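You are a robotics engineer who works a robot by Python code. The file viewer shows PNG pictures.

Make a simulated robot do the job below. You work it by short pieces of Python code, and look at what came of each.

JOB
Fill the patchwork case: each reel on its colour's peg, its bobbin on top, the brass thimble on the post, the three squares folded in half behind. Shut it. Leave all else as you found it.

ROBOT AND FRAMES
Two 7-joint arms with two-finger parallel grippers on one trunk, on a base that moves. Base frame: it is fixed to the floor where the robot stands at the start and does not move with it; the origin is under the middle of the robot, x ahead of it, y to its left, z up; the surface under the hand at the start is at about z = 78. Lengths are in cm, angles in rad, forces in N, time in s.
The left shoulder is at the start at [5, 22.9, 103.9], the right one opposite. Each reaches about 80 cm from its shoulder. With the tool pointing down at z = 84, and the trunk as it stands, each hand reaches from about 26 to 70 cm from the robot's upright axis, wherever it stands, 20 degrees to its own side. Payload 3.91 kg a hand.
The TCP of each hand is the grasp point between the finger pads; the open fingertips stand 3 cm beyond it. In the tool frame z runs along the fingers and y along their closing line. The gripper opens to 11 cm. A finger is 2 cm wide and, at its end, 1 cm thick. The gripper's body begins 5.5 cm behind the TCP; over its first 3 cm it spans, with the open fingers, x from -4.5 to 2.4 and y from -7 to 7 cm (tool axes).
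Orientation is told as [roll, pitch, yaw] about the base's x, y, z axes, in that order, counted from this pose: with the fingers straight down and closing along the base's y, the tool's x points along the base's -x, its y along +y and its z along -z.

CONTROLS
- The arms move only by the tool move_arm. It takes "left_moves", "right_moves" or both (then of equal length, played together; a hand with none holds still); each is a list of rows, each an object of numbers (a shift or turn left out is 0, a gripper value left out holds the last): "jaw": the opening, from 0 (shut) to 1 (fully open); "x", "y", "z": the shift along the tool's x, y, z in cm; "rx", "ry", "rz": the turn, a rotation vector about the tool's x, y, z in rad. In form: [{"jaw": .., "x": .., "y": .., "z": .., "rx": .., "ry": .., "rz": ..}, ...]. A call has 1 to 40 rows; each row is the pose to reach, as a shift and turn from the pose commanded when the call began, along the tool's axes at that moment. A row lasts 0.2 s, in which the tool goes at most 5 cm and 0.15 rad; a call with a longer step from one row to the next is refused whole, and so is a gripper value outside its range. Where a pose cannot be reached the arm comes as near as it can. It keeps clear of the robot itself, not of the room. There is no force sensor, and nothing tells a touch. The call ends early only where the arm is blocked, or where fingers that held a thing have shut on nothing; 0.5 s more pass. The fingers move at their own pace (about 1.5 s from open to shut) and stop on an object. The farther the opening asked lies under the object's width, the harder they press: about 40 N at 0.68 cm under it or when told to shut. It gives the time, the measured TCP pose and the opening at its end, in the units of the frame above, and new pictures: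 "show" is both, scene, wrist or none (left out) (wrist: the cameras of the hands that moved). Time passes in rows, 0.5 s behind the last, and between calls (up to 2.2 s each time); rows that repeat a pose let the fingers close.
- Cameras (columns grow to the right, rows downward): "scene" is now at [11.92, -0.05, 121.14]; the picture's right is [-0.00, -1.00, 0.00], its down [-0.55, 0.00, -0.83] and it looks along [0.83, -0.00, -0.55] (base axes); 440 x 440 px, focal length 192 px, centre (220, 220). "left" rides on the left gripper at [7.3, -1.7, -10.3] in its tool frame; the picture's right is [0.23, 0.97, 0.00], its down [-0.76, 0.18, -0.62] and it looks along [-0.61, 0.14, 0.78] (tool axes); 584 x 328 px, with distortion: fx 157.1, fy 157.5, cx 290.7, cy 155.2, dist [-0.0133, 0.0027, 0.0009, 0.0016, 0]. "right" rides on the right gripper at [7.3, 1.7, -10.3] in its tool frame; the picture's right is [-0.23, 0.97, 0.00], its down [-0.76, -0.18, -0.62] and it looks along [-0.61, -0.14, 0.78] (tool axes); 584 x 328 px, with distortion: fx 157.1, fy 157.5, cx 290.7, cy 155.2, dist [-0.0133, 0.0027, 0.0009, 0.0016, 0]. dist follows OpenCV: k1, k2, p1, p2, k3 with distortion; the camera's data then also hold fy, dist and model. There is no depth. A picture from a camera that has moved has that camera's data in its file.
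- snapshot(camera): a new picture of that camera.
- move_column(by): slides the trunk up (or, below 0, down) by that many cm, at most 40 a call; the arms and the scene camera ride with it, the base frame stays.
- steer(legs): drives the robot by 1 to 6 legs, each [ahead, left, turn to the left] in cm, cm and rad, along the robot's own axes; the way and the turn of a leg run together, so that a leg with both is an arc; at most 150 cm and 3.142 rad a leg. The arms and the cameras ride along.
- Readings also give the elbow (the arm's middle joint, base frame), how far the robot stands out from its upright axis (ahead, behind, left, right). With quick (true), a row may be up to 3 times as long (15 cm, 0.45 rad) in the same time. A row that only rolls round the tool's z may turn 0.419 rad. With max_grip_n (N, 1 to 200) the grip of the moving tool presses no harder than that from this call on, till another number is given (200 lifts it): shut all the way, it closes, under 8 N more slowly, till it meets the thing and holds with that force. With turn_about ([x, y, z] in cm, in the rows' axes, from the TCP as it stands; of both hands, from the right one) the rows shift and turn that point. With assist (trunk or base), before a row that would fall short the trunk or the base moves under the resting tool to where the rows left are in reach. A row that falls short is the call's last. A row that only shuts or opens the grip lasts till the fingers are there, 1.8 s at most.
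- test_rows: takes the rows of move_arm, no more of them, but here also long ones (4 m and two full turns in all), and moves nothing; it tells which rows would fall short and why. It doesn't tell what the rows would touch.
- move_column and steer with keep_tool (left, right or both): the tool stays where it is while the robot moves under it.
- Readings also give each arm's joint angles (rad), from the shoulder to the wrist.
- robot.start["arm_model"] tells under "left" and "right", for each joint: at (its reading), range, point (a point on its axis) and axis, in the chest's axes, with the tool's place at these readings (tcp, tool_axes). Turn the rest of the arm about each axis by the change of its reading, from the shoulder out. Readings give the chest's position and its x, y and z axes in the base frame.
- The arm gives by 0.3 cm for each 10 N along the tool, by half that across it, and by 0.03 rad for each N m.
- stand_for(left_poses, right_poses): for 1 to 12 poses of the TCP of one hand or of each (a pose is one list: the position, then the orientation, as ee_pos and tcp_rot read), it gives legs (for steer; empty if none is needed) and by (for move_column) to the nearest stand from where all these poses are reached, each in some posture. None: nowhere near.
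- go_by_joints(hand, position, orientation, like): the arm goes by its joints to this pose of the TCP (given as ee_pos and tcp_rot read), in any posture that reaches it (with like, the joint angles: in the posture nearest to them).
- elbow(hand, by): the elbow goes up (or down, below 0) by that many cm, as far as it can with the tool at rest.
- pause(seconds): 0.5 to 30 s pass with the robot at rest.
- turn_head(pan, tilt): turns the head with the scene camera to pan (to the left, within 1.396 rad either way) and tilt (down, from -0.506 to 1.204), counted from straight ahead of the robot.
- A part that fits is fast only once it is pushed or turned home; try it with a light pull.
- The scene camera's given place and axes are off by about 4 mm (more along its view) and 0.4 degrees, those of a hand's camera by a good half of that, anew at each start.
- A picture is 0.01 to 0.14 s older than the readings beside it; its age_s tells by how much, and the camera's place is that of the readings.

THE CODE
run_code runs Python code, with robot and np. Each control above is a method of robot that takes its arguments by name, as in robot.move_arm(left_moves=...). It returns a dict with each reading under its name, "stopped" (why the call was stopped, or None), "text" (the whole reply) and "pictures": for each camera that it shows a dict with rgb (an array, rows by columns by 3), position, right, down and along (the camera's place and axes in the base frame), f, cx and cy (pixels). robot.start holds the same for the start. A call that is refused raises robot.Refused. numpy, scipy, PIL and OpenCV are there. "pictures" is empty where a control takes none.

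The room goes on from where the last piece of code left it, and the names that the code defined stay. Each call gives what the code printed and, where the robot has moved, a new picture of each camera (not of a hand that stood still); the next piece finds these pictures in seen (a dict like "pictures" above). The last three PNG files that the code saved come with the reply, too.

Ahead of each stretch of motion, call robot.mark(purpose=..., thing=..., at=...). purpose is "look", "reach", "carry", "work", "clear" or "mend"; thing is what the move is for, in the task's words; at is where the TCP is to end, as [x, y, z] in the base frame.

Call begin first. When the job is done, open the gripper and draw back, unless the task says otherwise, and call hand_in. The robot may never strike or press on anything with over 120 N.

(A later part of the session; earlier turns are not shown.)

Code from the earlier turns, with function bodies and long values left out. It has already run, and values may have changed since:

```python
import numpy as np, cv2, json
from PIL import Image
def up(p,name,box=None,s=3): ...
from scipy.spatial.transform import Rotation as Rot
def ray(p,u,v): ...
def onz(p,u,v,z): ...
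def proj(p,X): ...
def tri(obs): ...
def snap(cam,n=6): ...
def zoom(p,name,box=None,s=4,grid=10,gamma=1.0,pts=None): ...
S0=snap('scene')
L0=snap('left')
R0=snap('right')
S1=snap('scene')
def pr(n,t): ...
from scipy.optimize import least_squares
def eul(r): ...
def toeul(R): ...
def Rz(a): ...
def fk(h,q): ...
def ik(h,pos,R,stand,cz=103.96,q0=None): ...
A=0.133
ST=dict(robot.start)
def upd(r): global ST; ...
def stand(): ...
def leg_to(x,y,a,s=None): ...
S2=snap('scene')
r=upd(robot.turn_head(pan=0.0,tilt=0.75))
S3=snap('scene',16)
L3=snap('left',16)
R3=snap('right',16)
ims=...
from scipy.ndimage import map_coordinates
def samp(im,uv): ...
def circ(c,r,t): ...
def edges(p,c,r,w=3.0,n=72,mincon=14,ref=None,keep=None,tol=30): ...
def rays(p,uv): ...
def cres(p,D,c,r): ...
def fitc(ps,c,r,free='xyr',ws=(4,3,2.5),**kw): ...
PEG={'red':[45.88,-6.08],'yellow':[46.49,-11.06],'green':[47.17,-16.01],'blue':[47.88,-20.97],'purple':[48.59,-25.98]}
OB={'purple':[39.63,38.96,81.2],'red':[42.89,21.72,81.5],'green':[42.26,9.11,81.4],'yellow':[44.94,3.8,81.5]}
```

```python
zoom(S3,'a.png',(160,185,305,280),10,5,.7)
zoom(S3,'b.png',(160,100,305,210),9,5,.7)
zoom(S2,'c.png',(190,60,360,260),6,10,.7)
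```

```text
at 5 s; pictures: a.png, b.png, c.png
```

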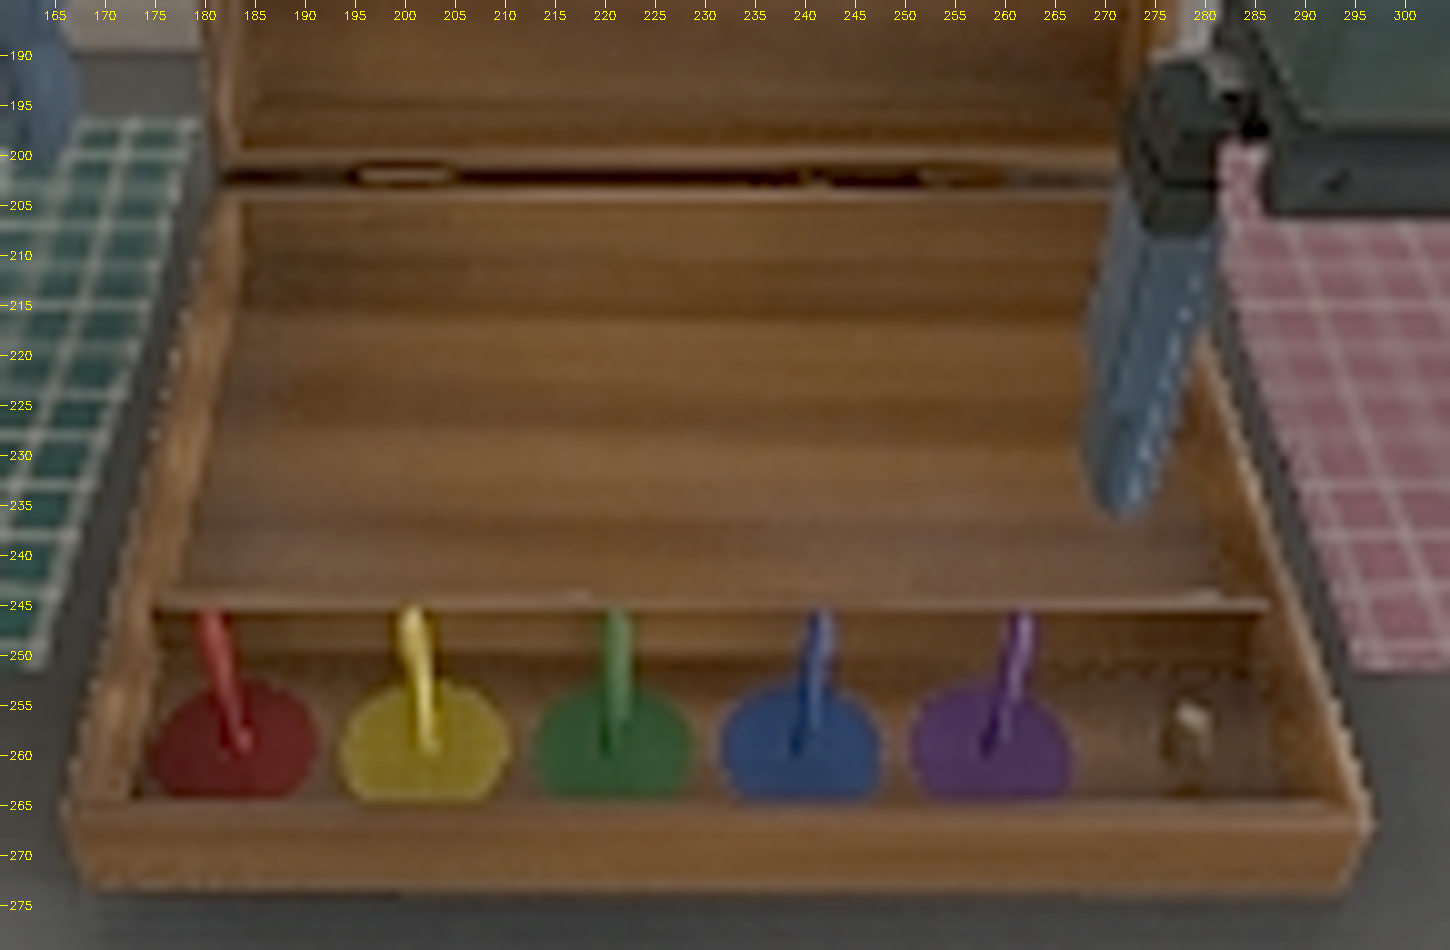

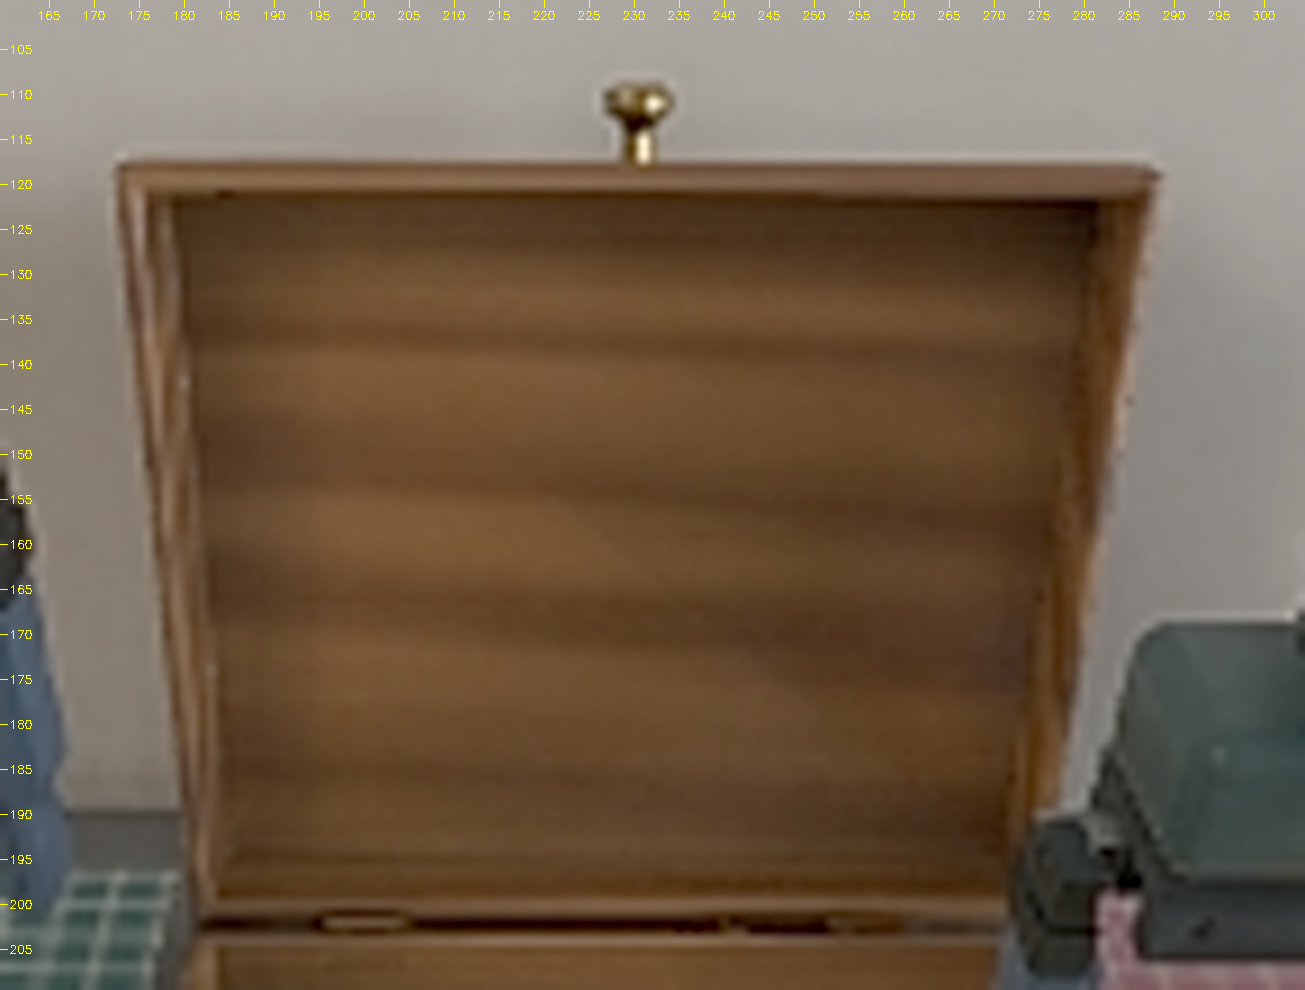

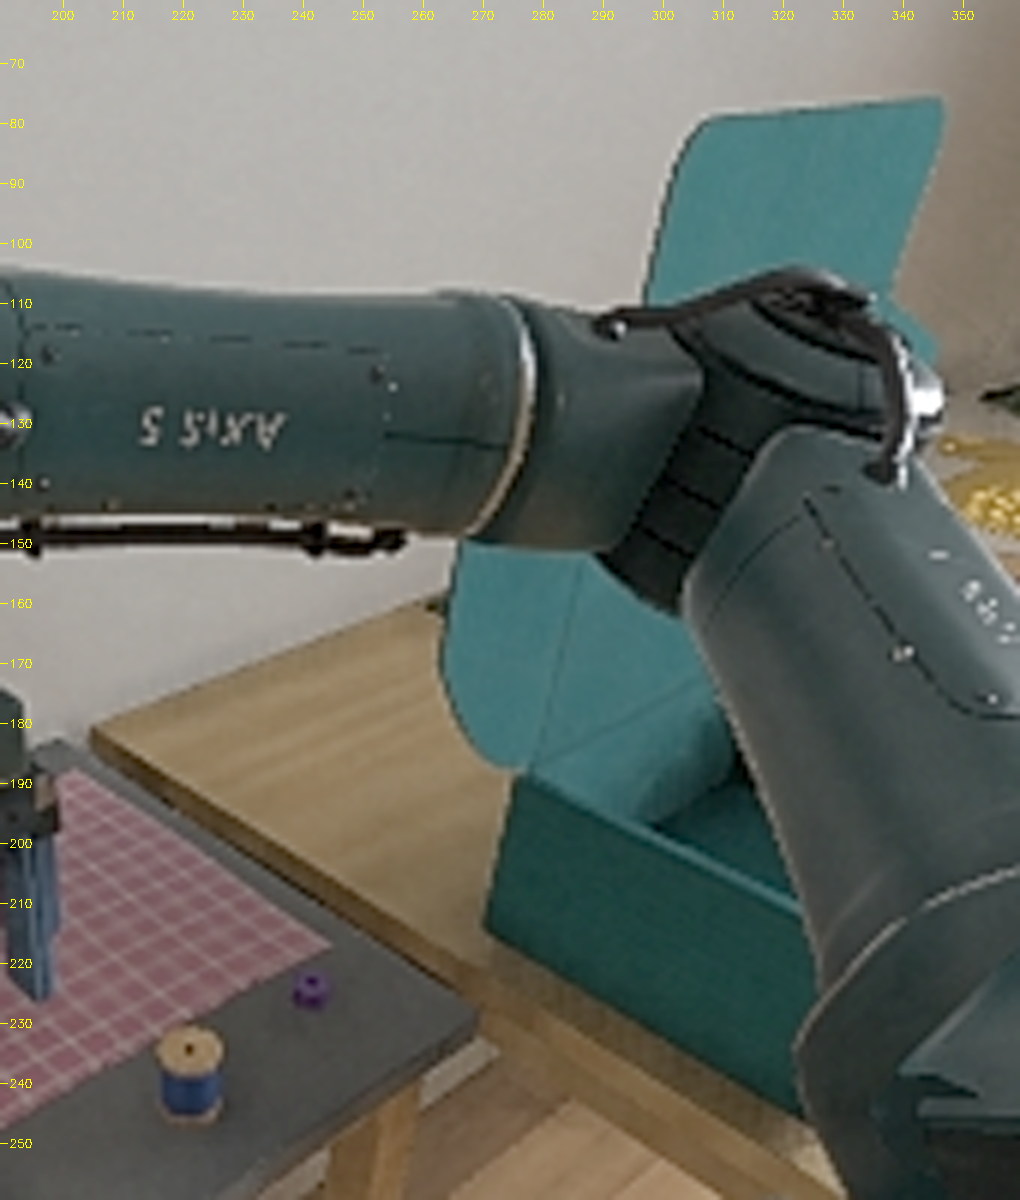

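```python
V=dict(S0=S0,S1=S1,S2=S2,S3=S3,L0=L0,L3=L3,R0=R0,R3=R3)
def adj(p,d,b=None):
    q=dict(p);M=np.stack([p['right'],p['down'],p['along']],1);u,_,vt=np.linalg.svd(M);M=u@vt
    o=np.array(p['position'])+M@d[:3];M=M@Rot.from_rotvec(d[3:]).as_matrix()
    if b is not None:
        c=np.array([6.5,-20.75,0]);o=Rz(b[2])@(o-c)+c+[b[0],b[1],0];M=Rz(b[2])@M
    q.update(position=o,right=M[:,0],down=M[:,1],along=M[:,2]);return q
COL=['red','yellow','green','blue','purple']
par=dict(ox=46.8,oy=-15.6,A=.133,s=4.85,rd=2.07,zd=78.6,zp=83.9,zt=77.8,zr=81.9,zb=79.1,zw=80.8,a0=-4,a1=20,b0=-18,b1=13,dv=3.5,zv=80.3,lx=25,lz=104)
free={'r_purple':[39.5,38.2],'r_red':[42.8,21.5],'r_green':[42.1,9.2],'r_yellow':[44.8,3.9],'r_blue':[49.2,-46.9],'b_red':[40.5,26.7],'b_green':[43.3,15.3],'b_purple':[52.4,-57],
 'or_nr':[44.3,27.9],'or_nl':[41.3,52.5],'or_fl':[66,56],'or_fr':[69,31],'te_nr':[48,.2],'te_fl':[70,28],'te_fr':[72.8,3],'pk_nr':[55.3,-60],'pk_nl':[52,-35],'pk_fr':[80,-56]}
f3={'knob':[75,-14,106],'thim':[48.5,-30,80.5],'boxlid':[52,-90,116],'boxc':[51,-67,80],'boxt':[51,-67,90],'flap':[52,-62,92]}
OBS=[('r_purple',dict(S0=(52,298),L0=(410,98.7),L3=(475.6,122.8))),('r_red',dict(S0=(131,285.2),L0=(314.8,94.7),L3=(397,108.2),S3=(70.2,249.3))),
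('r_green',dict(S0=(182.2,287.5),L0=(243,72.6),L3=(341,78),S3=(116,256.8),R0=(482,80.3),S1=(50.3,321.7))),('r_yellow',dict(S0=(204.5,278.2),L0=(210.5,82.2),L3=(305,82.2),S3=(142,250.3),R0=(432,108),S1=(78.5,294.4))),
('r_blue',dict(S0=(386.5,263.8),R0=(164.2,181.3),R3=(200.3,122.7),S1=(234.8,199),S2=(221,234.4),S3=(349.7,257))),
('b_red',dict(S0=(108.3,300.7),L0=(344,84),L3=(419.2,101.4))),('b_green',dict(S0=(159.3,290.3),L0=(279.6,84.7),L3=(361.7,93.3),R0=(508.5,73.5))),('b_purple',dict(R0=(146,187),R3=(163.3,135.8),S2=(241.5,223.2),S3=(380.5,257.5))),
('or_nr',dict(S0=(113,290.5),L0=(339.5,103),L3=(405,117),S3=(59,250.7))),('or_nl',dict(S0=(5.5,301),L0=(450,116),L3=(492,140.7))),('or_fl',dict(S0=(61.5,237.5),S3=(35.5,195.5))),('or_fr',dict(S0=(135.3,232.5))),
('te_nr',dict(S0=(218.7,278.3),L0=(200.5,89),L3=(279,85.5),S3=(164,251.3))),('te_fl',dict(S0=(143.5,231),S3=(111,195.7))),('te_fr',dict(S0=(211.3,226.5),S3=(179.5,196.3))),
('pk_nr',dict(S0=(409.3,257.5),R0=(146.5,194),R3=(158.5,147),S2=(245,217),S3=(388.5,252))),('pk_nl',dict(R3=(275.5,122.5),S3=(295,251.3),S2=(182,252.7))),('pk_fr',dict(S0=(352.5,215),S2=(202,187.5),S1=(206,171))),
('knob',dict(S0=(264.2,150.3),L0=(36.5,306),S1=(88,126),S2=(36.8,140.7),S3=(230.5,110.7))),('thim',dict(S3=(278.7,255.8),R3=(303.2,103.7),L3=(81,17.5))),
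('boxlid',dict(S1=(318.5,72),S2=(346.5,75.7))),('boxc',dict(S1=(268.5,184),S2=(270,214),R0=(107.5,190))),('boxt',dict(S1=(271.5,162.5),S2=(275.5,188.5),R0=(62,230))),('flap',dict(S1=(266,150),S2=(262.5,170))),
('top1',dict(L0=(104.5,72.7),L3=(208,56.3),R0=(336,143),R3=(465,81))),('top3',dict(L0=(35.5,65),L3=(133.5,37.5),R0=(278.5,159.5),R3=(381,98.7))),('top0',dict(L0=(138.5,76),L3=(241.5,65.3))),('top4',dict(L3=(92,27.5),R3=(342.3,107),R0=(253,166.3))),
('c_nl',dict(S3=(165.5,266.7),S0=(232,290.5),L3=(271,39.5),R0=(378,95))),('c_nr',dict(S3=(296.7,267.3),S0=(348.5,278),R3=(276.5,83),S2=(187,267))),('cb_nl',dict(S3=(168,273.3),S0=(233,298.3))),('cb_nr',dict(S3=(294,274),S0=(345.3,284.5))),
('c_fl',dict(S3=(180.8,203),S0=(219.5,231.7),L3=(255,158.5))),('c_fr',dict(L3=(115.5,134),L0=(71,152))),('d_l',dict(S3=(174.5,244.7),L3=(259.5,86),L0=(174,92))),('d_r',dict(S3=(286.5,245),L3=(73,41),R3=(293,126.5))),
('l_l',dict(S3=(172.5,117.5),S0=(215.7,157.5))),('l_r',dict(S3=(288.7,118.5),S0=(311.7,154.5),S2=(114.7,136)))]
CE=[]
for i,k in enumerate(COL):
    for nm,p in V.items():
        try:
            x,E,q=fitc([p],PEG[k]+[78.3],2.1,'xyr')
            if q[0]>30 and q[1]<.25 and abs(x[3]-2.1)<.12: CE.append((nm,i,E[0]))
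        except Exception as e: pass
names=list(par);x0=np.r_[[par[k] for k in names],np.concatenate(list(free.values())),np.concatenate(list(f3.values())),np.zeros(21)]
def unpack(x):
    g=dict(zip(names,x));i=len(names);X={}
    def T(a,b,z): return np.array([g['ox']+a*np.cos(g['A'])-b*np.sin(g['A']),g['oy']+a*np.sin(g['A'])+b*np.cos(g['A']),z])
    for k in free: X[k]=np.r_[x[i:i+2],g['zr'] if k[:2]=='r_' else g['zb'] if k[:2]=='b_' else g['zt']+.1];i+=2
    for k in f3: X[k]=x[i:i+3];i+=3
    for j in range(5): X['top%d'%j]=T(0,(2-j)*g['s'],g['zp']);X['disc%d'%j]=T(0,(2-j)*g['s'],g['zd'])
    X.update(c_nl=T(g['a0'],g['b1'],g['zw']),c_nr=T(g['a0'],g['b0'],g['zw']),cb_nl=T(g['a0'],g['b1'],g['zt']),cb_nr=T(g['a0'],g['b0'],g['zt']),c_fl=T(g['a1'],g['b1'],g['zw']),c_fr=T(g['a1'],g['b0'],g['zw']),d_l=T(g['dv'],g['b1']-.8,g['zv']),d_r=T(g['dv'],g['b0']+.8,g['zv']),l_l=T(g['lx'],g['b1'],g['lz']),l_r=T(g['lx'],g['b0'],g['lz']))
    d=dict(S=x[i:i+6],L=x[i+6:i+12],R=x[i+12:i+18]);b=x[i+18:]
    return g,X,d,b,{n:adj(p,d[n[0]],b if n[1] in '23' else None) for n,p in V.items()}
def res(x,show=False):
    g,X,d,b,W=unpack(x);r=[]
    for k,o in OBS:
        for n,uv in o.items():
            e=proj(W[n],X[k])-uv;r.append(e/(.35 if k[:2] in('r_','b_') else .7))
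            if show and np.linalg.norm(e)>1.3: print(k,n,e.round(1))
    for n,j,E in CE: r.append(cres(W[n],rays(W[n],E),X['disc%d'%j],g['rd'])/1.0)
    for c in 'SLR': r.append(d[c]/np.r_[[.35]*3,[.007]*3])
    r.append(b/[.2,.2,.003])
    return np.concatenate(r)
s=least_squares(res,x0,loss='soft_l1',x_scale='jac');res(s.x,True)
G,X,DC,DB,W=unpack(s.x)
print({k:round(v,3) for k,v in G.items()});print({k:v.round(3) for k,v in DC.items()},DB.round(3))
def T(a,b,z): return np.array([G['ox']+a*np.cos(G['A'])-b*np.sin(G['A']),G['oy']+a*np.sin(G['A'])+b*np.cos(G['A']),z])
def Ti(P): return Rz(G['A']).T@(np.array(P)-[G['ox'],G['oy'],0])
for k,v in X.items(): print(k,v.round(2),Ti(v).round(2))
print('robot',Ti([6.5,-20.75,0]))
```

```text
or_fl S3 [-1.3 -0.2]
flap S1 [-1.3 -4.3]
top4 R0 [0.4 1.3]
c_nl S0 [1.3 1.3]
c_nl R0 [ 3.  -0.8]
c_nr R3 [-0.4  2.1]
cb_nr S0 [-1.2  0.7]
c_fr L3 [-1.3 -0.5]
l_l S0 [1.5 0.4]
{'ox': np.float64(46.836), 'oy': np.float64(-15.836), 'A': np.float64(0.133), 's': np.float64(4.804), 'rd': np.float64(2.046), 'zd': np.float64(79.062), 'zp': np.float64(84.377), 'zt': np.float64(78.2), 'zr': np.float64(82.059), 'zb': np.float64(79.416), 'zw': np.float64(81.108), 'a0': np.float64(-3.806), 'a1': np.float64(20.129), 'b0': np.float64(-17.681), 'b1': np.float64(12.791), 'dv': np.float64(3.239), 'zv': np.float64(80.79), 'lx': np.float64(25.799), 'lz': np.float64(105.0)}
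{'S': array([ 0.079, -0.069,  0.01 ,  0.002,  0.003, -0.002]), 'L': array([-0.209,  0.218, -0.464,  0.007, -0.001, -0.008]), 'R': array([ 0.357,  0.073,  0.261, -0.006,  0.001, -0.005])} [ 0.053  0.018 -0.001]
r_purple [39.21 37.96 82.06] [-0.4  54.34 82.06]
r_red [42.62 21.22 82.06] [ 0.74 37.29 82.06]
r_green [41.97  8.75 82.06] [-1.55 25.02 82.06]
r_yellow [44.71  3.49 82.06] [ 0.46 19.44 82.06]
r_blue [ 49.49 -46.47  82.06] [ -1.45 -30.72  82.06]
b_red [40.23 26.41 79.42] [-0.93 42.75 79.42]
b_green [43.11 14.89 79.42] [ 0.39 30.95 79.42]
b_purple [ 52.52 -56.28  79.42] [  0.26 -40.85  79.42]
or_nr [44.02 27.47 78.3 ] [ 2.96 43.3  78.3 ]
or_nl [40.93 52.16 78.3 ] [ 3.19 68.18 78.3 ]
or_fl [66.09 55.38 78.3 ] [28.56 68.03 78.3 ]
or_fr [68.98 30.6  78.3 ] [28.12 43.08 78.3 ]
te_nr [47.81 -0.2  78.3 ] [ 3.05 15.37 78.3 ]
te_fl [69.8  27.74 78.3 ] [28.55 40.13 78.3 ]
te_fr [72.71  2.7  78.3 ] [28.11 14.93 78.3 ]
pk_nr [ 55.66 -60.13  78.3 ] [  2.86 -45.08  78.3 ]
pk_nl [ 52.49 -35.26  78.3 ] [  3.02 -20.    78.3 ]
pk_fr [ 80.8  -56.94  78.3 ] [ 28.2  -45.26  78.3 ]
knob [ 75.08 -14.61 106.16] [ 28.16  -2.54 106.16]
thim [ 48.68 -30.16  80.44] [-8.000e-02 -1.444e+01  8.044e+01]
boxlid [ 55.74 -93.63 116.42] [ -1.52 -78.29 116.42]
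boxc [ 51.85 -68.51  78.58] [ -2.03 -52.87  78.58]
boxt [ 51.57 -67.91  89.08] [ -2.24 -52.24  89.08]
flap [ 50.12 -59.85  97.61] [ -2.6  -44.06  97.61]
top0 [45.56 -6.31 84.38] [-0.    9.61 84.38]
disc0 [45.56 -6.31 79.06] [-0.    9.61 79.06]
top1 [ 46.2  -11.07  84.38] [-0.    4.8  84.38]
disc1 [ 46.2  -11.07  79.06] [-0.    4.8  79.06]
top2 [ 46.84 -15.84  84.38] [ 0.    0.   84.38]
disc2 [ 46.84 -15.84  79.06] [ 0.    0.   79.06]
top3 [ 47.47 -20.6   84.38] [ 0.   -4.8  84.38]
disc3 [ 47.47 -20.6   79.06] [ 0.   -4.8  79.06]
top4 [ 48.11 -25.36  84.38] [ 0.   -9.61 84.38]
disc4 [ 48.11 -25.36  79.06] [ 0.   -9.61 79.06]
c_nl [41.36 -3.66 81.11] [-3.81 12.79 81.11]
c_nr [ 45.42 -33.87  81.11] [ -3.81 -17.68  81.11]
cb_nl [41.36 -3.66 78.2 ] [-3.81 12.79 78.2 ]
cb_nr [ 45.42 -33.87  78.2 ] [ -3.81 -17.68  78.2 ]
c_fl [65.09 -0.48 81.11] [20.13 12.79 81.11]
c_fr [ 69.14 -30.68  81.11] [ 20.13 -17.68  81.11]
d_l [48.45 -3.52 80.79] [ 3.24 11.99 80.79]
d_r [ 52.29 -32.14  80.79] [  3.24 -16.88  80.79]
l_l [ 70.7    0.27 105.  ] [ 25.8   12.79 105.  ]
l_r [ 74.76 -29.93 105.  ] [ 25.8  -17.68 105.  ]
robot [-40.63130904   0.49317008   0.        ]
at 5 s; pictures: none, as the robot has not moved
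```

```python
def toolpts(h,P,st=None):
    st=st or ST
    return np.array(st[h+'_ee_pos'])+np.atleast_2d(P)@eul(st[h+'_tcp_rot']).T
C=[[x,y,z] for x in(-1,1) for y in(-5.5,5.5) for z in (3,0)]
a=[zoom(L3,None,(185,95,255,165),9,10,.6,proj(L3,toolpts('left',C))),zoom(L3,None,(325,120,395,190),9,10,.6,proj(L3,toolpts('left',C)))]
b=[zoom(R3,None,(185,120,255,190),9,10,.6,proj(R3,toolpts('right',C))),zoom(R3,None,(330,95,400,165),9,10,.6,proj(R3,toolpts('right',C)))]
Image.fromarray(np.vstack([np.hstack(a),np.hstack(b)])).save('a.png')
for uv in [(262.5,170),(266,150),(275,188),(297,110),(305,80),(346,76)]:
    o,d=ray(W['S2'],*uv);o=Ti(o);d=Rz(G['A']).T@d
    print(uv,[(o+d*(e-o[0])/d[0]).round(1) for e in(-2,0)])
for uv in [(62,230),(48,258),(20,287),(0,305)]:
    o,d=ray(W['R0'],*uv);o=Ti(o);d=Rz(G['A']).T@d
    print(uv,[(o+d*(e-o[0])/d[0]).round(1) for e in(-2,0)])
```

```text
(262.5, 170) [array([ -2. , -44.6,  97.5]), array([  0. , -47.3,  96. ])]
(266, 150) [array([ -2. , -44.7, 102.8]), array([  0. , -47.4, 101.6])]
(275, 188) [array([ -2. , -52.4,  89.1]), array([  0. , -55.7,  86.9])]
(297, 110) [array([ -2. , -54.8, 110.4]), array([  0. , -58.2, 109.7])]
(305, 80) [array([ -2. , -55.3, 116.4]), array([  0. , -58.8, 116.2])]
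(346, 76) [array([ -2. , -76.8, 116.5]), array([  0. , -81.7, 116.2])]
(62, 230) [array([ -2. , -53.2,  88.8]), array([  0. , -61.6,  86.5])]
(48, 258) [array([ -2. , -45.7,  94.8]), array([  0. , -53.1,  93.4])]
(20, 287) [array([ -2. , -44.7,  98.6]), array([  0. , -51.8,  97.7])]
(0, 305) [array([ -2. , -44.8, 100.4]), array([  0. , -52. ,  99.8])]
at 5 s; pictures: a.png
```

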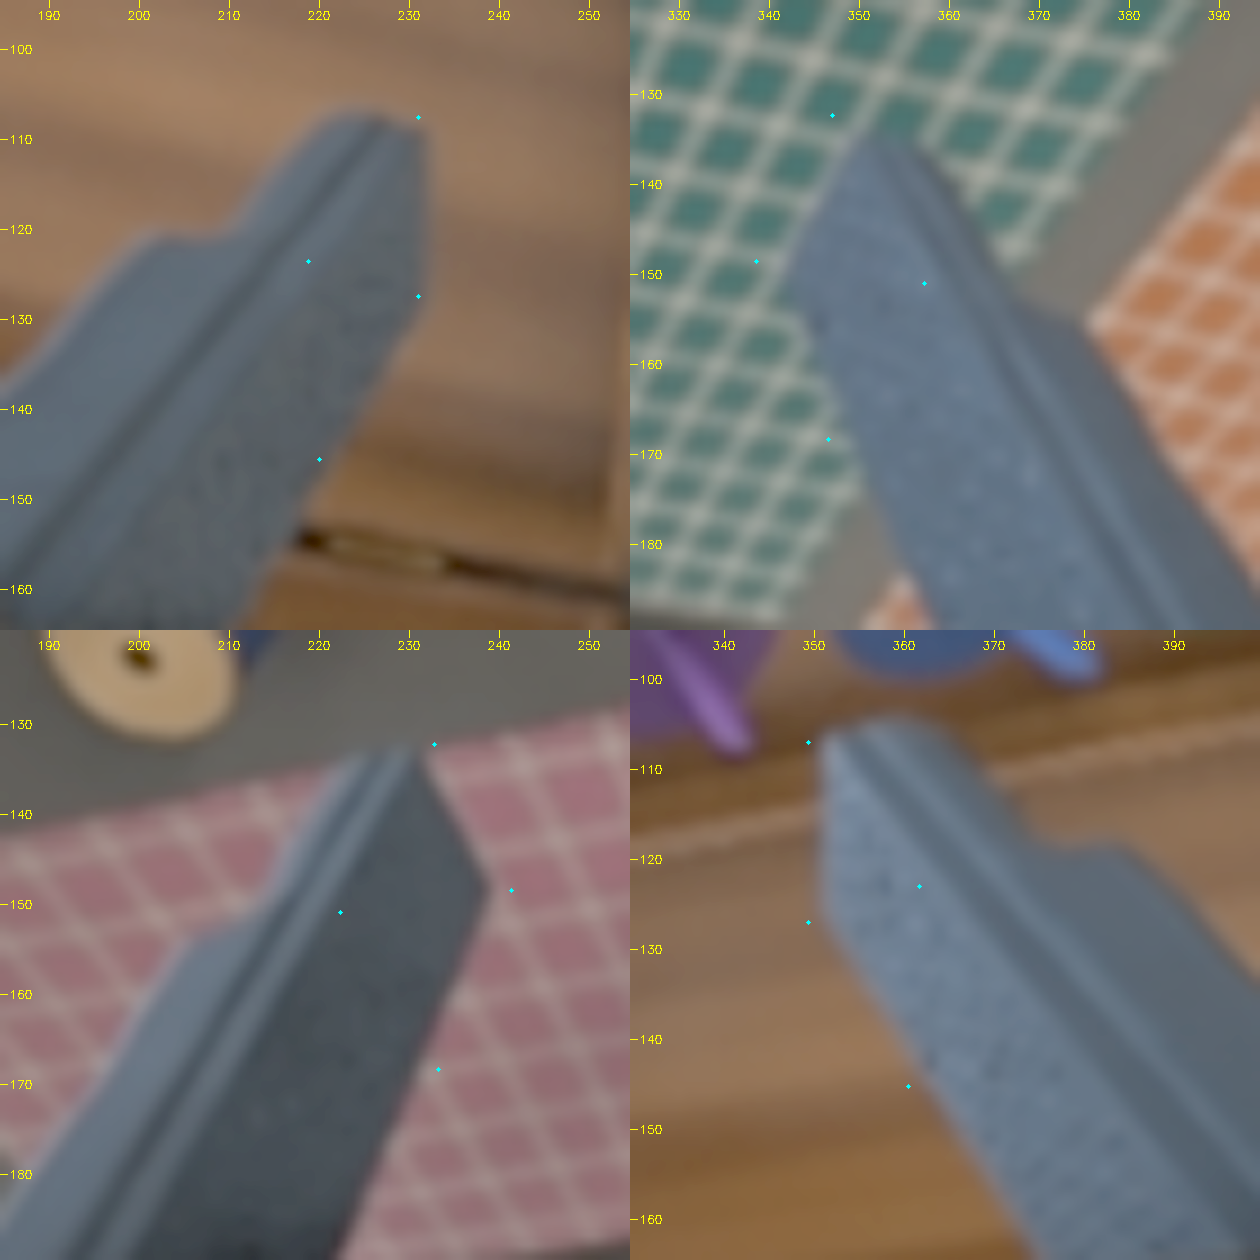

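```python
from scipy.spatial.transform import Slerp
A=G['A']
def pose(h): return np.array(ST[h+'_ee_pos'],float),eul(ST[h+'_tcp_rot'])
def RD(yaw=0,pitch=0,roll=0): return eul([roll,pitch,A+yaw])
JAW={'left':1.,'right':1.}
def dense(h,wps,rad=3.,start=None):
    p0,R0_=start or pose(h)
    Ps=[p0];Rs=[R0_];Js=[JAW[h]]
    for w in wps:
        Ps.append(np.array(w[0],float) if w[0] is not None else Ps[-1]);Rs.append(w[1] if len(w)>1 and w[1] is not None else Rs[-1]);Js.append(w[2] if len(w)>2 and w[2] is not None else Js[-1])
    Ps=np.array(Ps);RR=Rot.from_matrix(np.array(Rs))
    ang=(RR[:-1].inv()*RR[1:]).magnitude()
    L=np.maximum(np.maximum(np.linalg.norm(np.diff(Ps,axis=0),axis=1),ang*30),1e-3);S=np.r_[0,np.cumsum(L)]
    lin=lambda s:np.array([np.interp(s,S,Ps[:,k]) for k in range(3)])
    def at(s):
        s=min(max(s,0),S[-1]);p=lin(s)
        for i in range(1,len(S)-1):
            r=min(rad,L[i-1]*.5,L[i]*.5)
            if abs(s-S[i])<r:
                u=(s-S[i]+r)/(2*r);p=(1-u)**2*lin(S[i]-r)+2*u*(1-u)*Ps[i]+u*u*lin(S[i]+r)
        return p,Slerp(S,RR)(s).as_matrix(),float(np.interp(s,S,Js))
    return at,S[-1],(p0,R0_)
def prof(u,k=.3):
    v=1/(1-k)
    return v*u*u/(2*k) if u<k else (v*(u-k/2) if u<1-k else 1-v*(1-u)**2/(2*k))
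def mkrows(plan,v=3.8,rad=3.,n=None,start={}):
    D={h:dense(h,w,rad,start.get(h)) for h,w in plan.items()}
    N=n or int(max(2,np.ceil(max(d[1] for d in D.values())/v/.7)))
    out={}
    for h,(at,L,(p0,R0_)) in D.items():
        rows=[]
        for i in range(1,N+1):
            p,R,j=at(L*prof(i/N));d=R0_.T@(p-p0);rv=Rot.from_matrix(R0_.T@R).as_rotvec()
            rows.append(dict(x=float(d[0]),y=float(d[1]),z=float(d[2]),rx=float(rv[0]),ry=float(rv[1]),rz=float(rv[2]),jaw=float(np.clip(j,0,1))))
        out[h+'_moves']=rows
    return out
def rep(hs=('left','right')):
    for h in hs:
        p,R=pose(h);print(h,'T',Ti(p).round(2),'rot',(toeul(Rz(-A)@R)).round(3),'open',ST[h+'_opening'],'elbowT',Ti(ST[h+'_elbow']).round(1),'q',np.round(ST[h+'_joint angles'],2))
def play(rows,**kw):
    r=upd(robot.move_arm(**rows,**kw))
    for k,v in rows.items():
        js=[x['jaw'] for x in v if 'jaw' in x]
        if js: JAW[k[:-6]]=js[-1]
    rep([k[:-6] for k in rows]);print('t',ST['t'],'chest z',ST['chest position'][2])
    return r
def go(plan,v=3.8,rad=3.,n=None,tail=None,test=False,start={},**kw):
    rows=mkrows(plan,v,rad,n,start)
    for j in (tail or []):
        for k in rows:
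            x=dict(rows[k][-1]);jj=j.get(k[:-6]) if isinstance(j,dict) else j
            if jj is not None: x['jaw']=float(jj)
            rows[k].append(x)
    if test: print(robot.test_rows(**rows)['text']);return
    return play(rows,**kw)
def Xo(k,z): return np.r_[X[k][:2],z]
pl={'left':[(Xo('r_yellow',88.5),RD(),5.6/11)],'right':[(Xo('r_blue',88.5),RD(),5.6/11)]}
go(pl,test=True)
robot.mark(purpose='reach',thing='the yellow reel (left hand) and the blue reel (right hand)',at=list(Xo('r_yellow',88.5)))
r=go(pl)
L4=snap('left');R4=snap('right')
zoom(L4,'a.png',(130,20,450,200),4,10,.7);zoom(R4,'b.png',(180,20,500,200),4,10,.7)
```

```text
every row is in reach
left T [ 0.44 19.45 88.48] rot [ 0.     0.002 -0.   ] open 5.64 elbowT [-14.5  45.4 109.7] q [ 1.86  0.85 -1.8   1.99  1.74 -1.49  1.11]
right T [ -1.46 -30.74  88.43] rot [ 0.     0.    -0.002] open 5.64 elbowT [-23.5 -51.  104.7] q [ 1.63  1.24 -1.52  2.04 -1.5   1.66 -2.33]
t 7.2 chest z 103.89
at 7 s; pictures: scene, right, left, a.png, b.png
```

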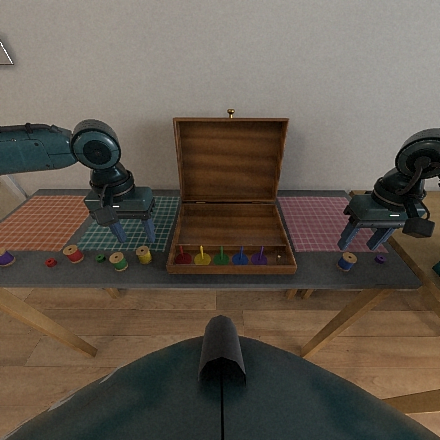

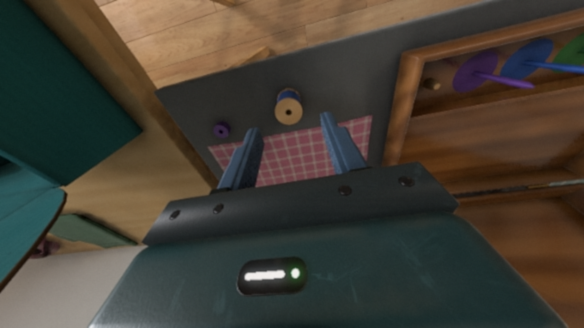

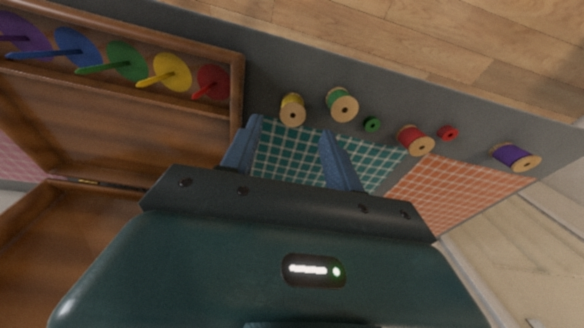

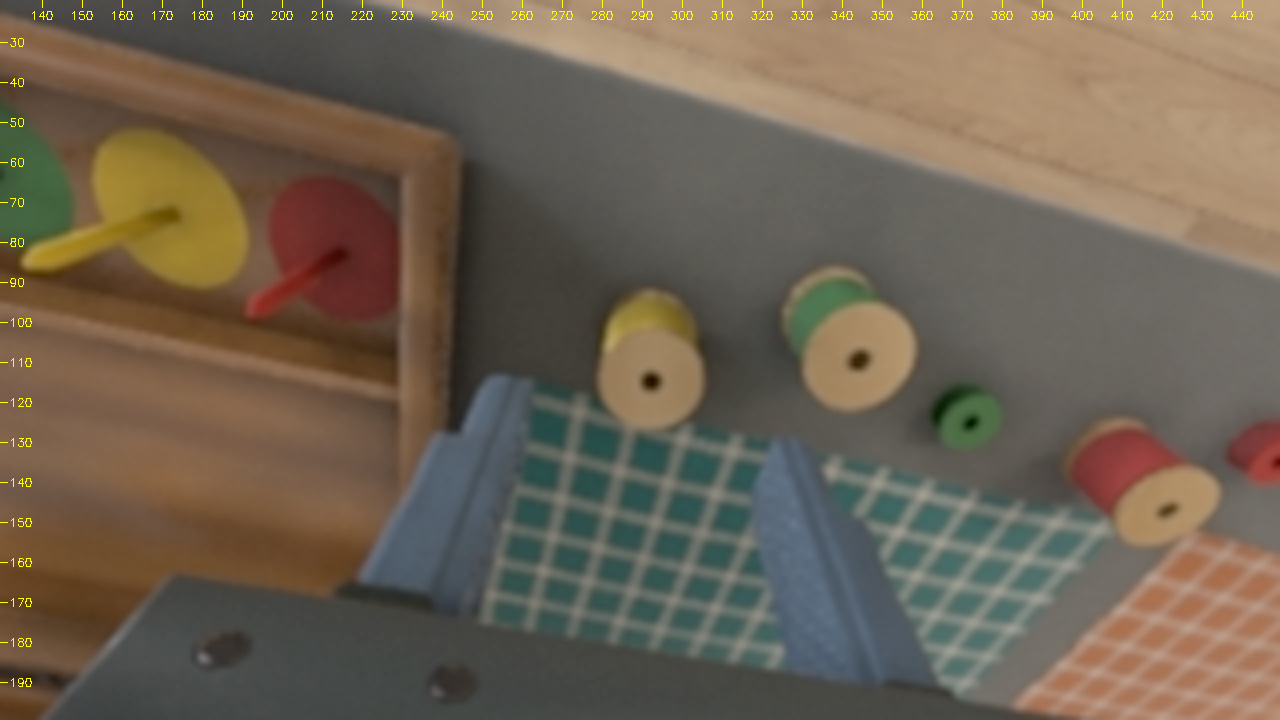

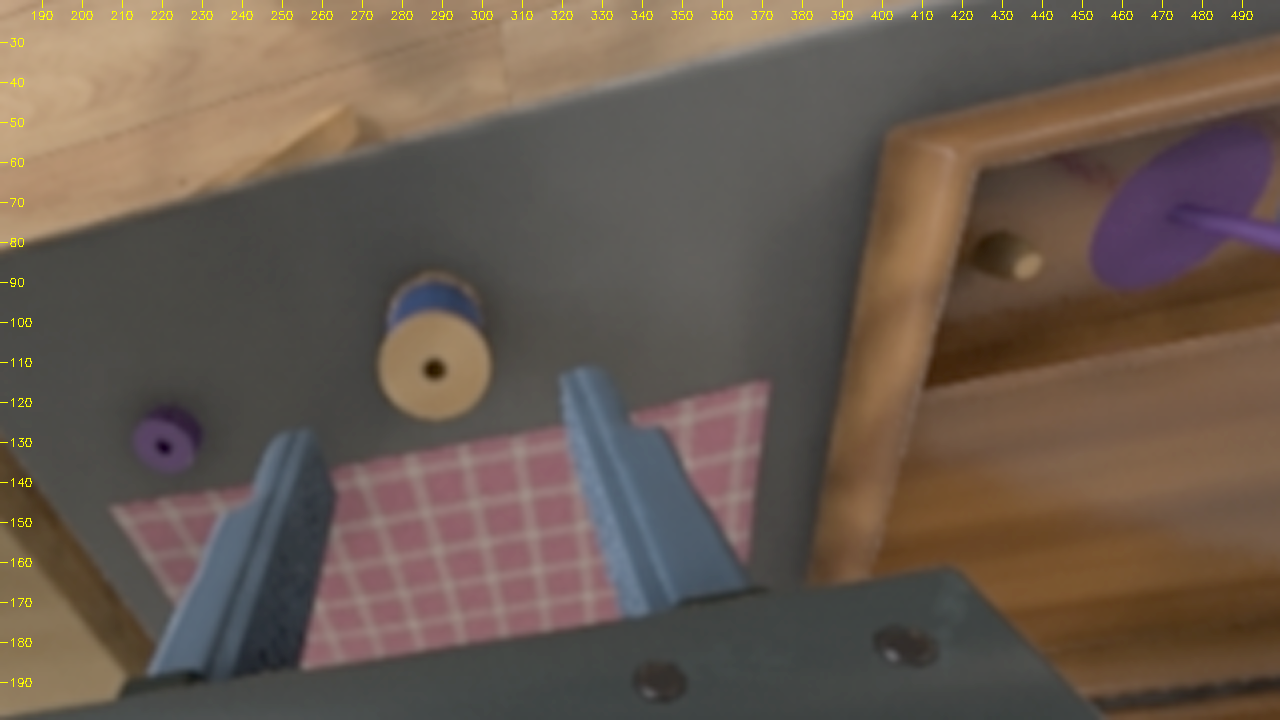

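```python
S4=snap('scene',16);R4=snap('right',16);L4=snap('left',16)
def tile(ims,name,nc=2):
    h=max(i.shape[0] for i in ims);w=max(i.shape[1] for i in ims)
    ims=[np.pad(i,((0,h-i.shape[0]),(0,w-i.shape[1]),(0,0))) for i in ims]
    while len(ims)%nc: ims.append(np.zeros_like(ims[0]))
    Image.fromarray(np.vstack([np.hstack(ims[i:i+nc]) for i in range(0,len(ims),nc)])).save(name)
tile([zoom(S0,None,(200,210,240,250),12,10,.6),zoom(L3,None,(235,148,275,188),12,10,.6),zoom(S1,None,(58,214,98,254),12,10,.6),zoom(R4,None,(410,62,450,102),12,10,.6),zoom(S4,None,(332,172,372,212),12,10,.6),zoom(L0,None,(115,140,155,180),12,10,.6)],'a.png',3)
tile([zoom(S4,None,(170,185,290,215),12,10,.5),zoom(L4,None,(30,165,150,195),12,10,.5),zoom(R4,None,(450,175,570,205),12,10,.5)],'b.png',1)
t=tri([(W['S0'],217,228.5),(W['L3'],254.7,168.5),(W['S1'],76,234)]);print(Ti(t[0]),t[1])
```

```text
[25.56224658 13.03232553 78.86724704] [0.12, 0.12, 0.17]
at 7 s; pictures: a.png, b.png
```

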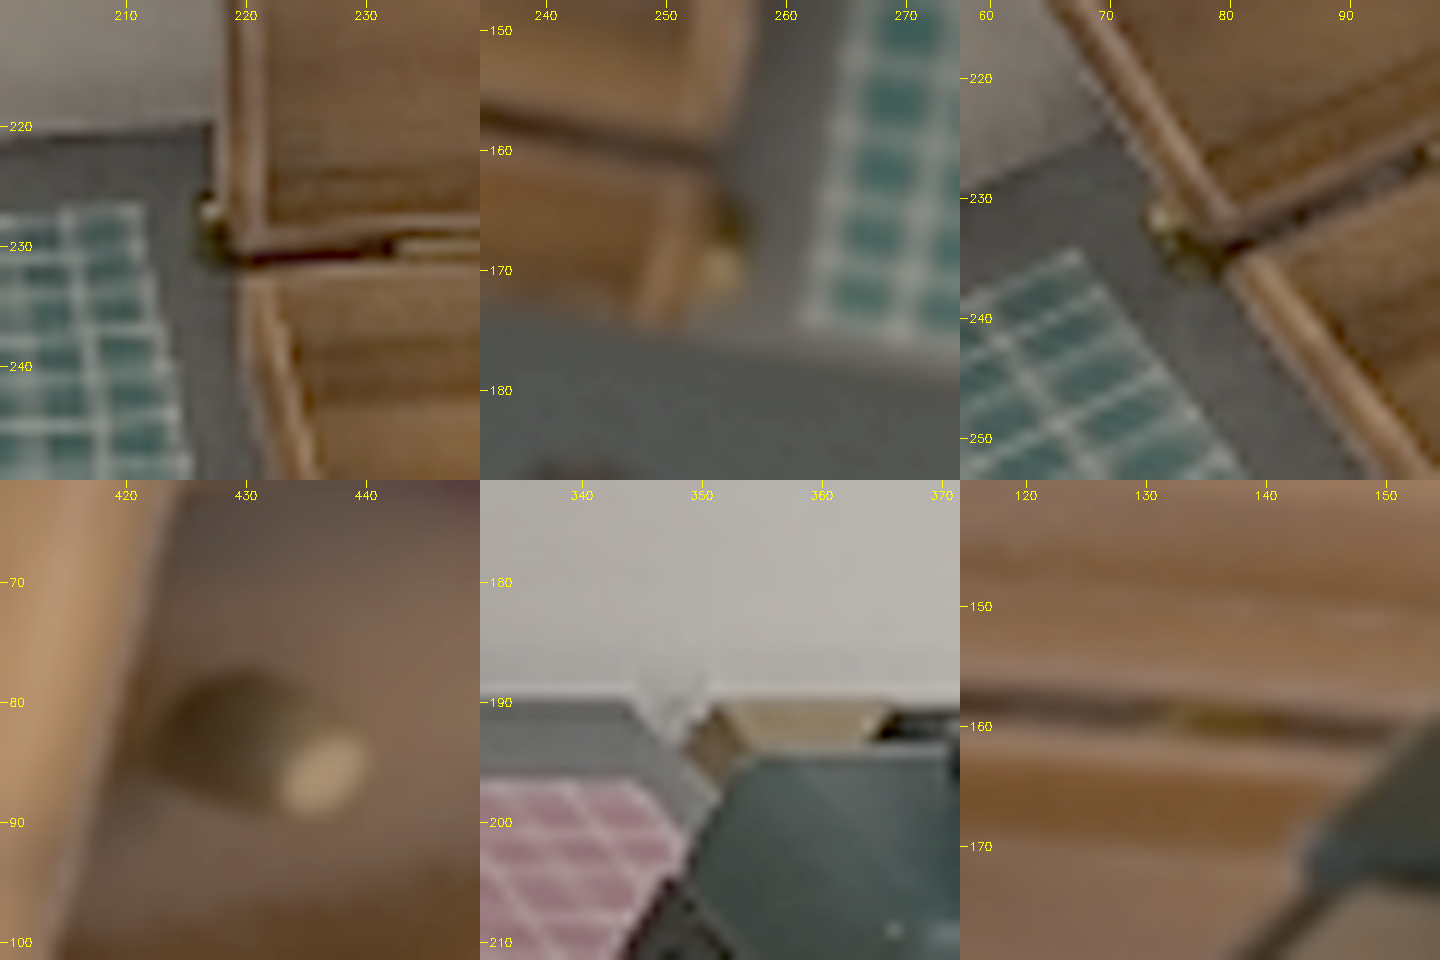

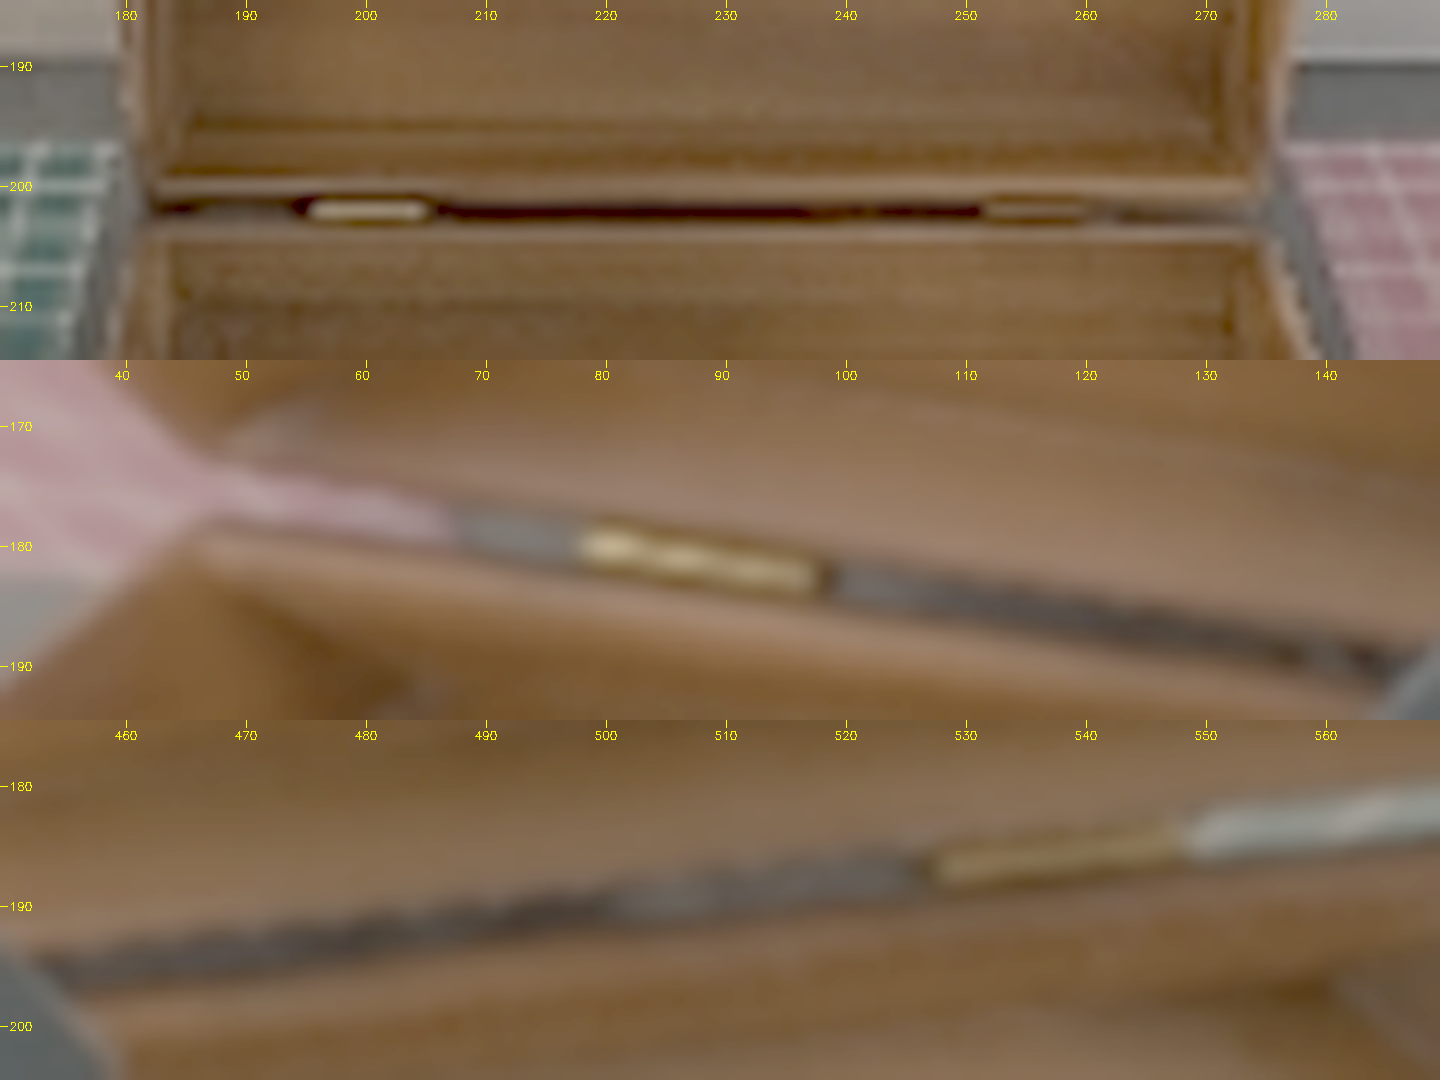

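```python
def cal(p,h):
    d=DC['L' if h=='left' else 'R'].copy();d[:3]=0
    return adj(p,d)
for h,ps,k in [('left',[L0,L3,L4],'r_yellow'),('right',[R3,R4],'r_blue')]:
    x,E,q=fitc([cal(p,h) for p in ps],X[k],1.53,'xyzr');print(h,Ti(x[:3]).round(2),x[3].round(3),q)
    for fr in('xyz','xyr'):
        x,E,q=fitc([cal(ps[-1],h)],X[k],1.53,fr);print(fr,Ti(x[:3]).round(2),x[3].round(3),q)
for j in range(5):
    x,E,q=fitc([cal(L4,'left')],X['disc%d'%j],G['rd'],'xyz');print(j,Ti(x[:3]).round(2),q)
for j in range(3,5):
    x,E,q=fitc([cal(R4,'right')],X['disc%d'%j],G['rd'],'xyz');print(j,Ti(x[:3]).round(2),q)
for k in('r_yellow','r_green','r_red','r_purple'):
    x,E,q=fitc([W['L0'],W['L3']],X[k],1.53,'xyzr');print(k,Ti(x[:3]).round(2),x[3].round(3),q)
x,E,q=fitc([W['R0'],W['R3']],X['r_blue'],1.53,'xyr');print(Ti(x[:3]).round(2),x[3].round(3),q)
tile([zoom(L4,None,(270,85,320,135),12,10,.7),zoom(R4,None,(265,80,315,130),12,10,.7),zoom(L4,None,(130,50,180,100),12,10,.7),zoom(R4,None,(490,55,540,105),12,10,.7)],'a.png')
```

```text
left [ 0.48 19.67 81.54] 1.541 (216, 0.27)
xyz [ 0.42 19.67 81.53] 1.53 (72, 0.16)
xyr [ 0.2  19.61 82.06] 1.483 (72, 0.16)
right [ -1.82 -30.95  82.2 ] 1.536 (144, 0.13)
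xyz [ -1.86 -30.94  82.27] 1.53 (72, 0.07)
xyr [ -1.78 -30.96  82.06] 1.55 (72, 0.07)
0 [-0.37 10.29 79.79] (62, 0.17)
1 [-0.24  5.35 79.04] (63, 0.04)
2 [ 7.000e-02 -2.300e-01  7.816e+01] (50, 0.17)
3 [-0.28 -4.02 79.74] (26, 0.24)
4 [  0.81 -12.7   76.63] (24, 0.15)
3 [-0.53 -5.34 79.45] (59, 0.03)
4 [ -0.6  -10.23  79.61] (70, 0.07)
r_yellow [ 0.48 19.42 82.07] 1.525 (144, 0.07)
r_green [-1.53 25.   82.01] 1.544 (144, 0.07)
r_red [ 0.71 37.22 82.07] 1.546 (144, 0.18)
r_purple [-0.39 54.22 82.06] 1.591 (144, 0.19)
[ -1.45 -30.69  82.06] 1.559 (144, 0.17)
at 7 s; pictures: a.png
```

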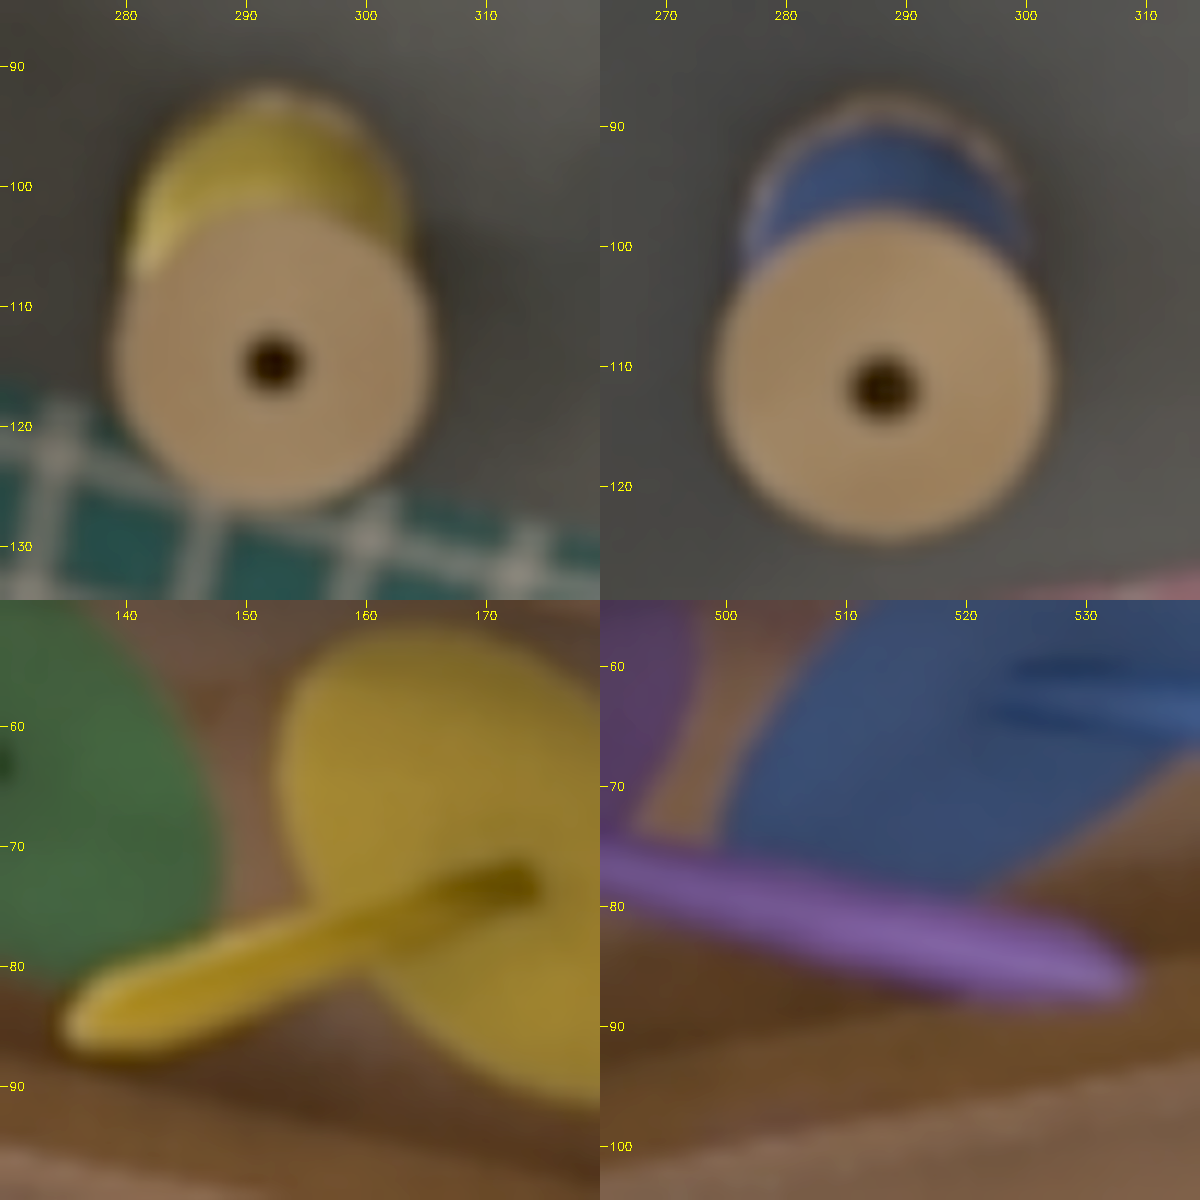

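```python
stL3=dict(left_ee_pos=[46.25,1.79,99.41],left_tcp_rot=[0.005,-0.007,0.136],right_ee_pos=[46.61,-32.29,94.25],right_tcp_rot=[0.003,0.002,0.131])
FO={'left':[(L3,stL3,[[1,-5.5,3],[-1,-5.5,3],[1,5.5,3],[-1,5.5,3]],[(232.3,108.7),(232.3,128.5),(350.8,133.7),(342,151)]),(L4,dict(ST),[[1,-2.82,3],[1,2.82,3]],[(262.7,114.8),(322.8,129.5)])],
'right':[(R3,stL3,[[1,-5.5,3],[-1,-5.5,3],[1,5.5,3],[-1,5.5,3]],[(231.2,133),(239.2,148.7),(351,106.2),(351,126.5)]),(R4,dict(ST),[[1,-2.82,3],[1,2.82,3]],[(258.2,127.3),(319.5,113.3)])]}
CAL={}
for h in FO:
    rot=DC['L' if h=='left' else 'R'][3:]*.6
    f=lambda d:np.concatenate([(proj(adj(p,np.r_[d,rot]),toolpts(h,P,st))-uv).ravel() for p,st,P,uv in FO[h]])
    s=least_squares(f,np.zeros(3));CAL[h]=np.r_[s.x,rot];print(h,CAL[h].round(3),s.fun.round(1))
def cal(p,h): return adj(p,CAL[h])
def look(h,n=10): return cal(snap(h,n),h)
def intool(h,P):
    p,R=pose(h);return R.T@(np.array(P)-p)
xy,E,q=fitc([cal(L4,'left')],X['r_yellow'],1.535,'xyz');print(Ti(xy[:3]),q)
xb,E,q=fitc([cal(R4,'right')],X['r_blue'],1.535,'xyz');print(Ti(xb[:3]),q)
```

```text
left [-0.148 -0.143  0.335  0.004 -0.001 -0.005] [-0.2 -0.4 -0.3  0.  -0.3  0.5 -0.4 -0.4  0.3  0.9  0.8 -0.6]
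right [ 0.045 -0.135  0.399 -0.004  0.001 -0.003] [-0.2 -0.9  0.6  0.1  0.3  0.3  0.1  0.7 -0.4 -0.6 -0.3  0.3]
[ 0.6089182  19.58936487 81.15087743] (72, 0.16)
[ -1.72691116 -30.92050449  81.79052848] (72, 0.06)
at 7 s; pictures: none, as the robot has not moved
```

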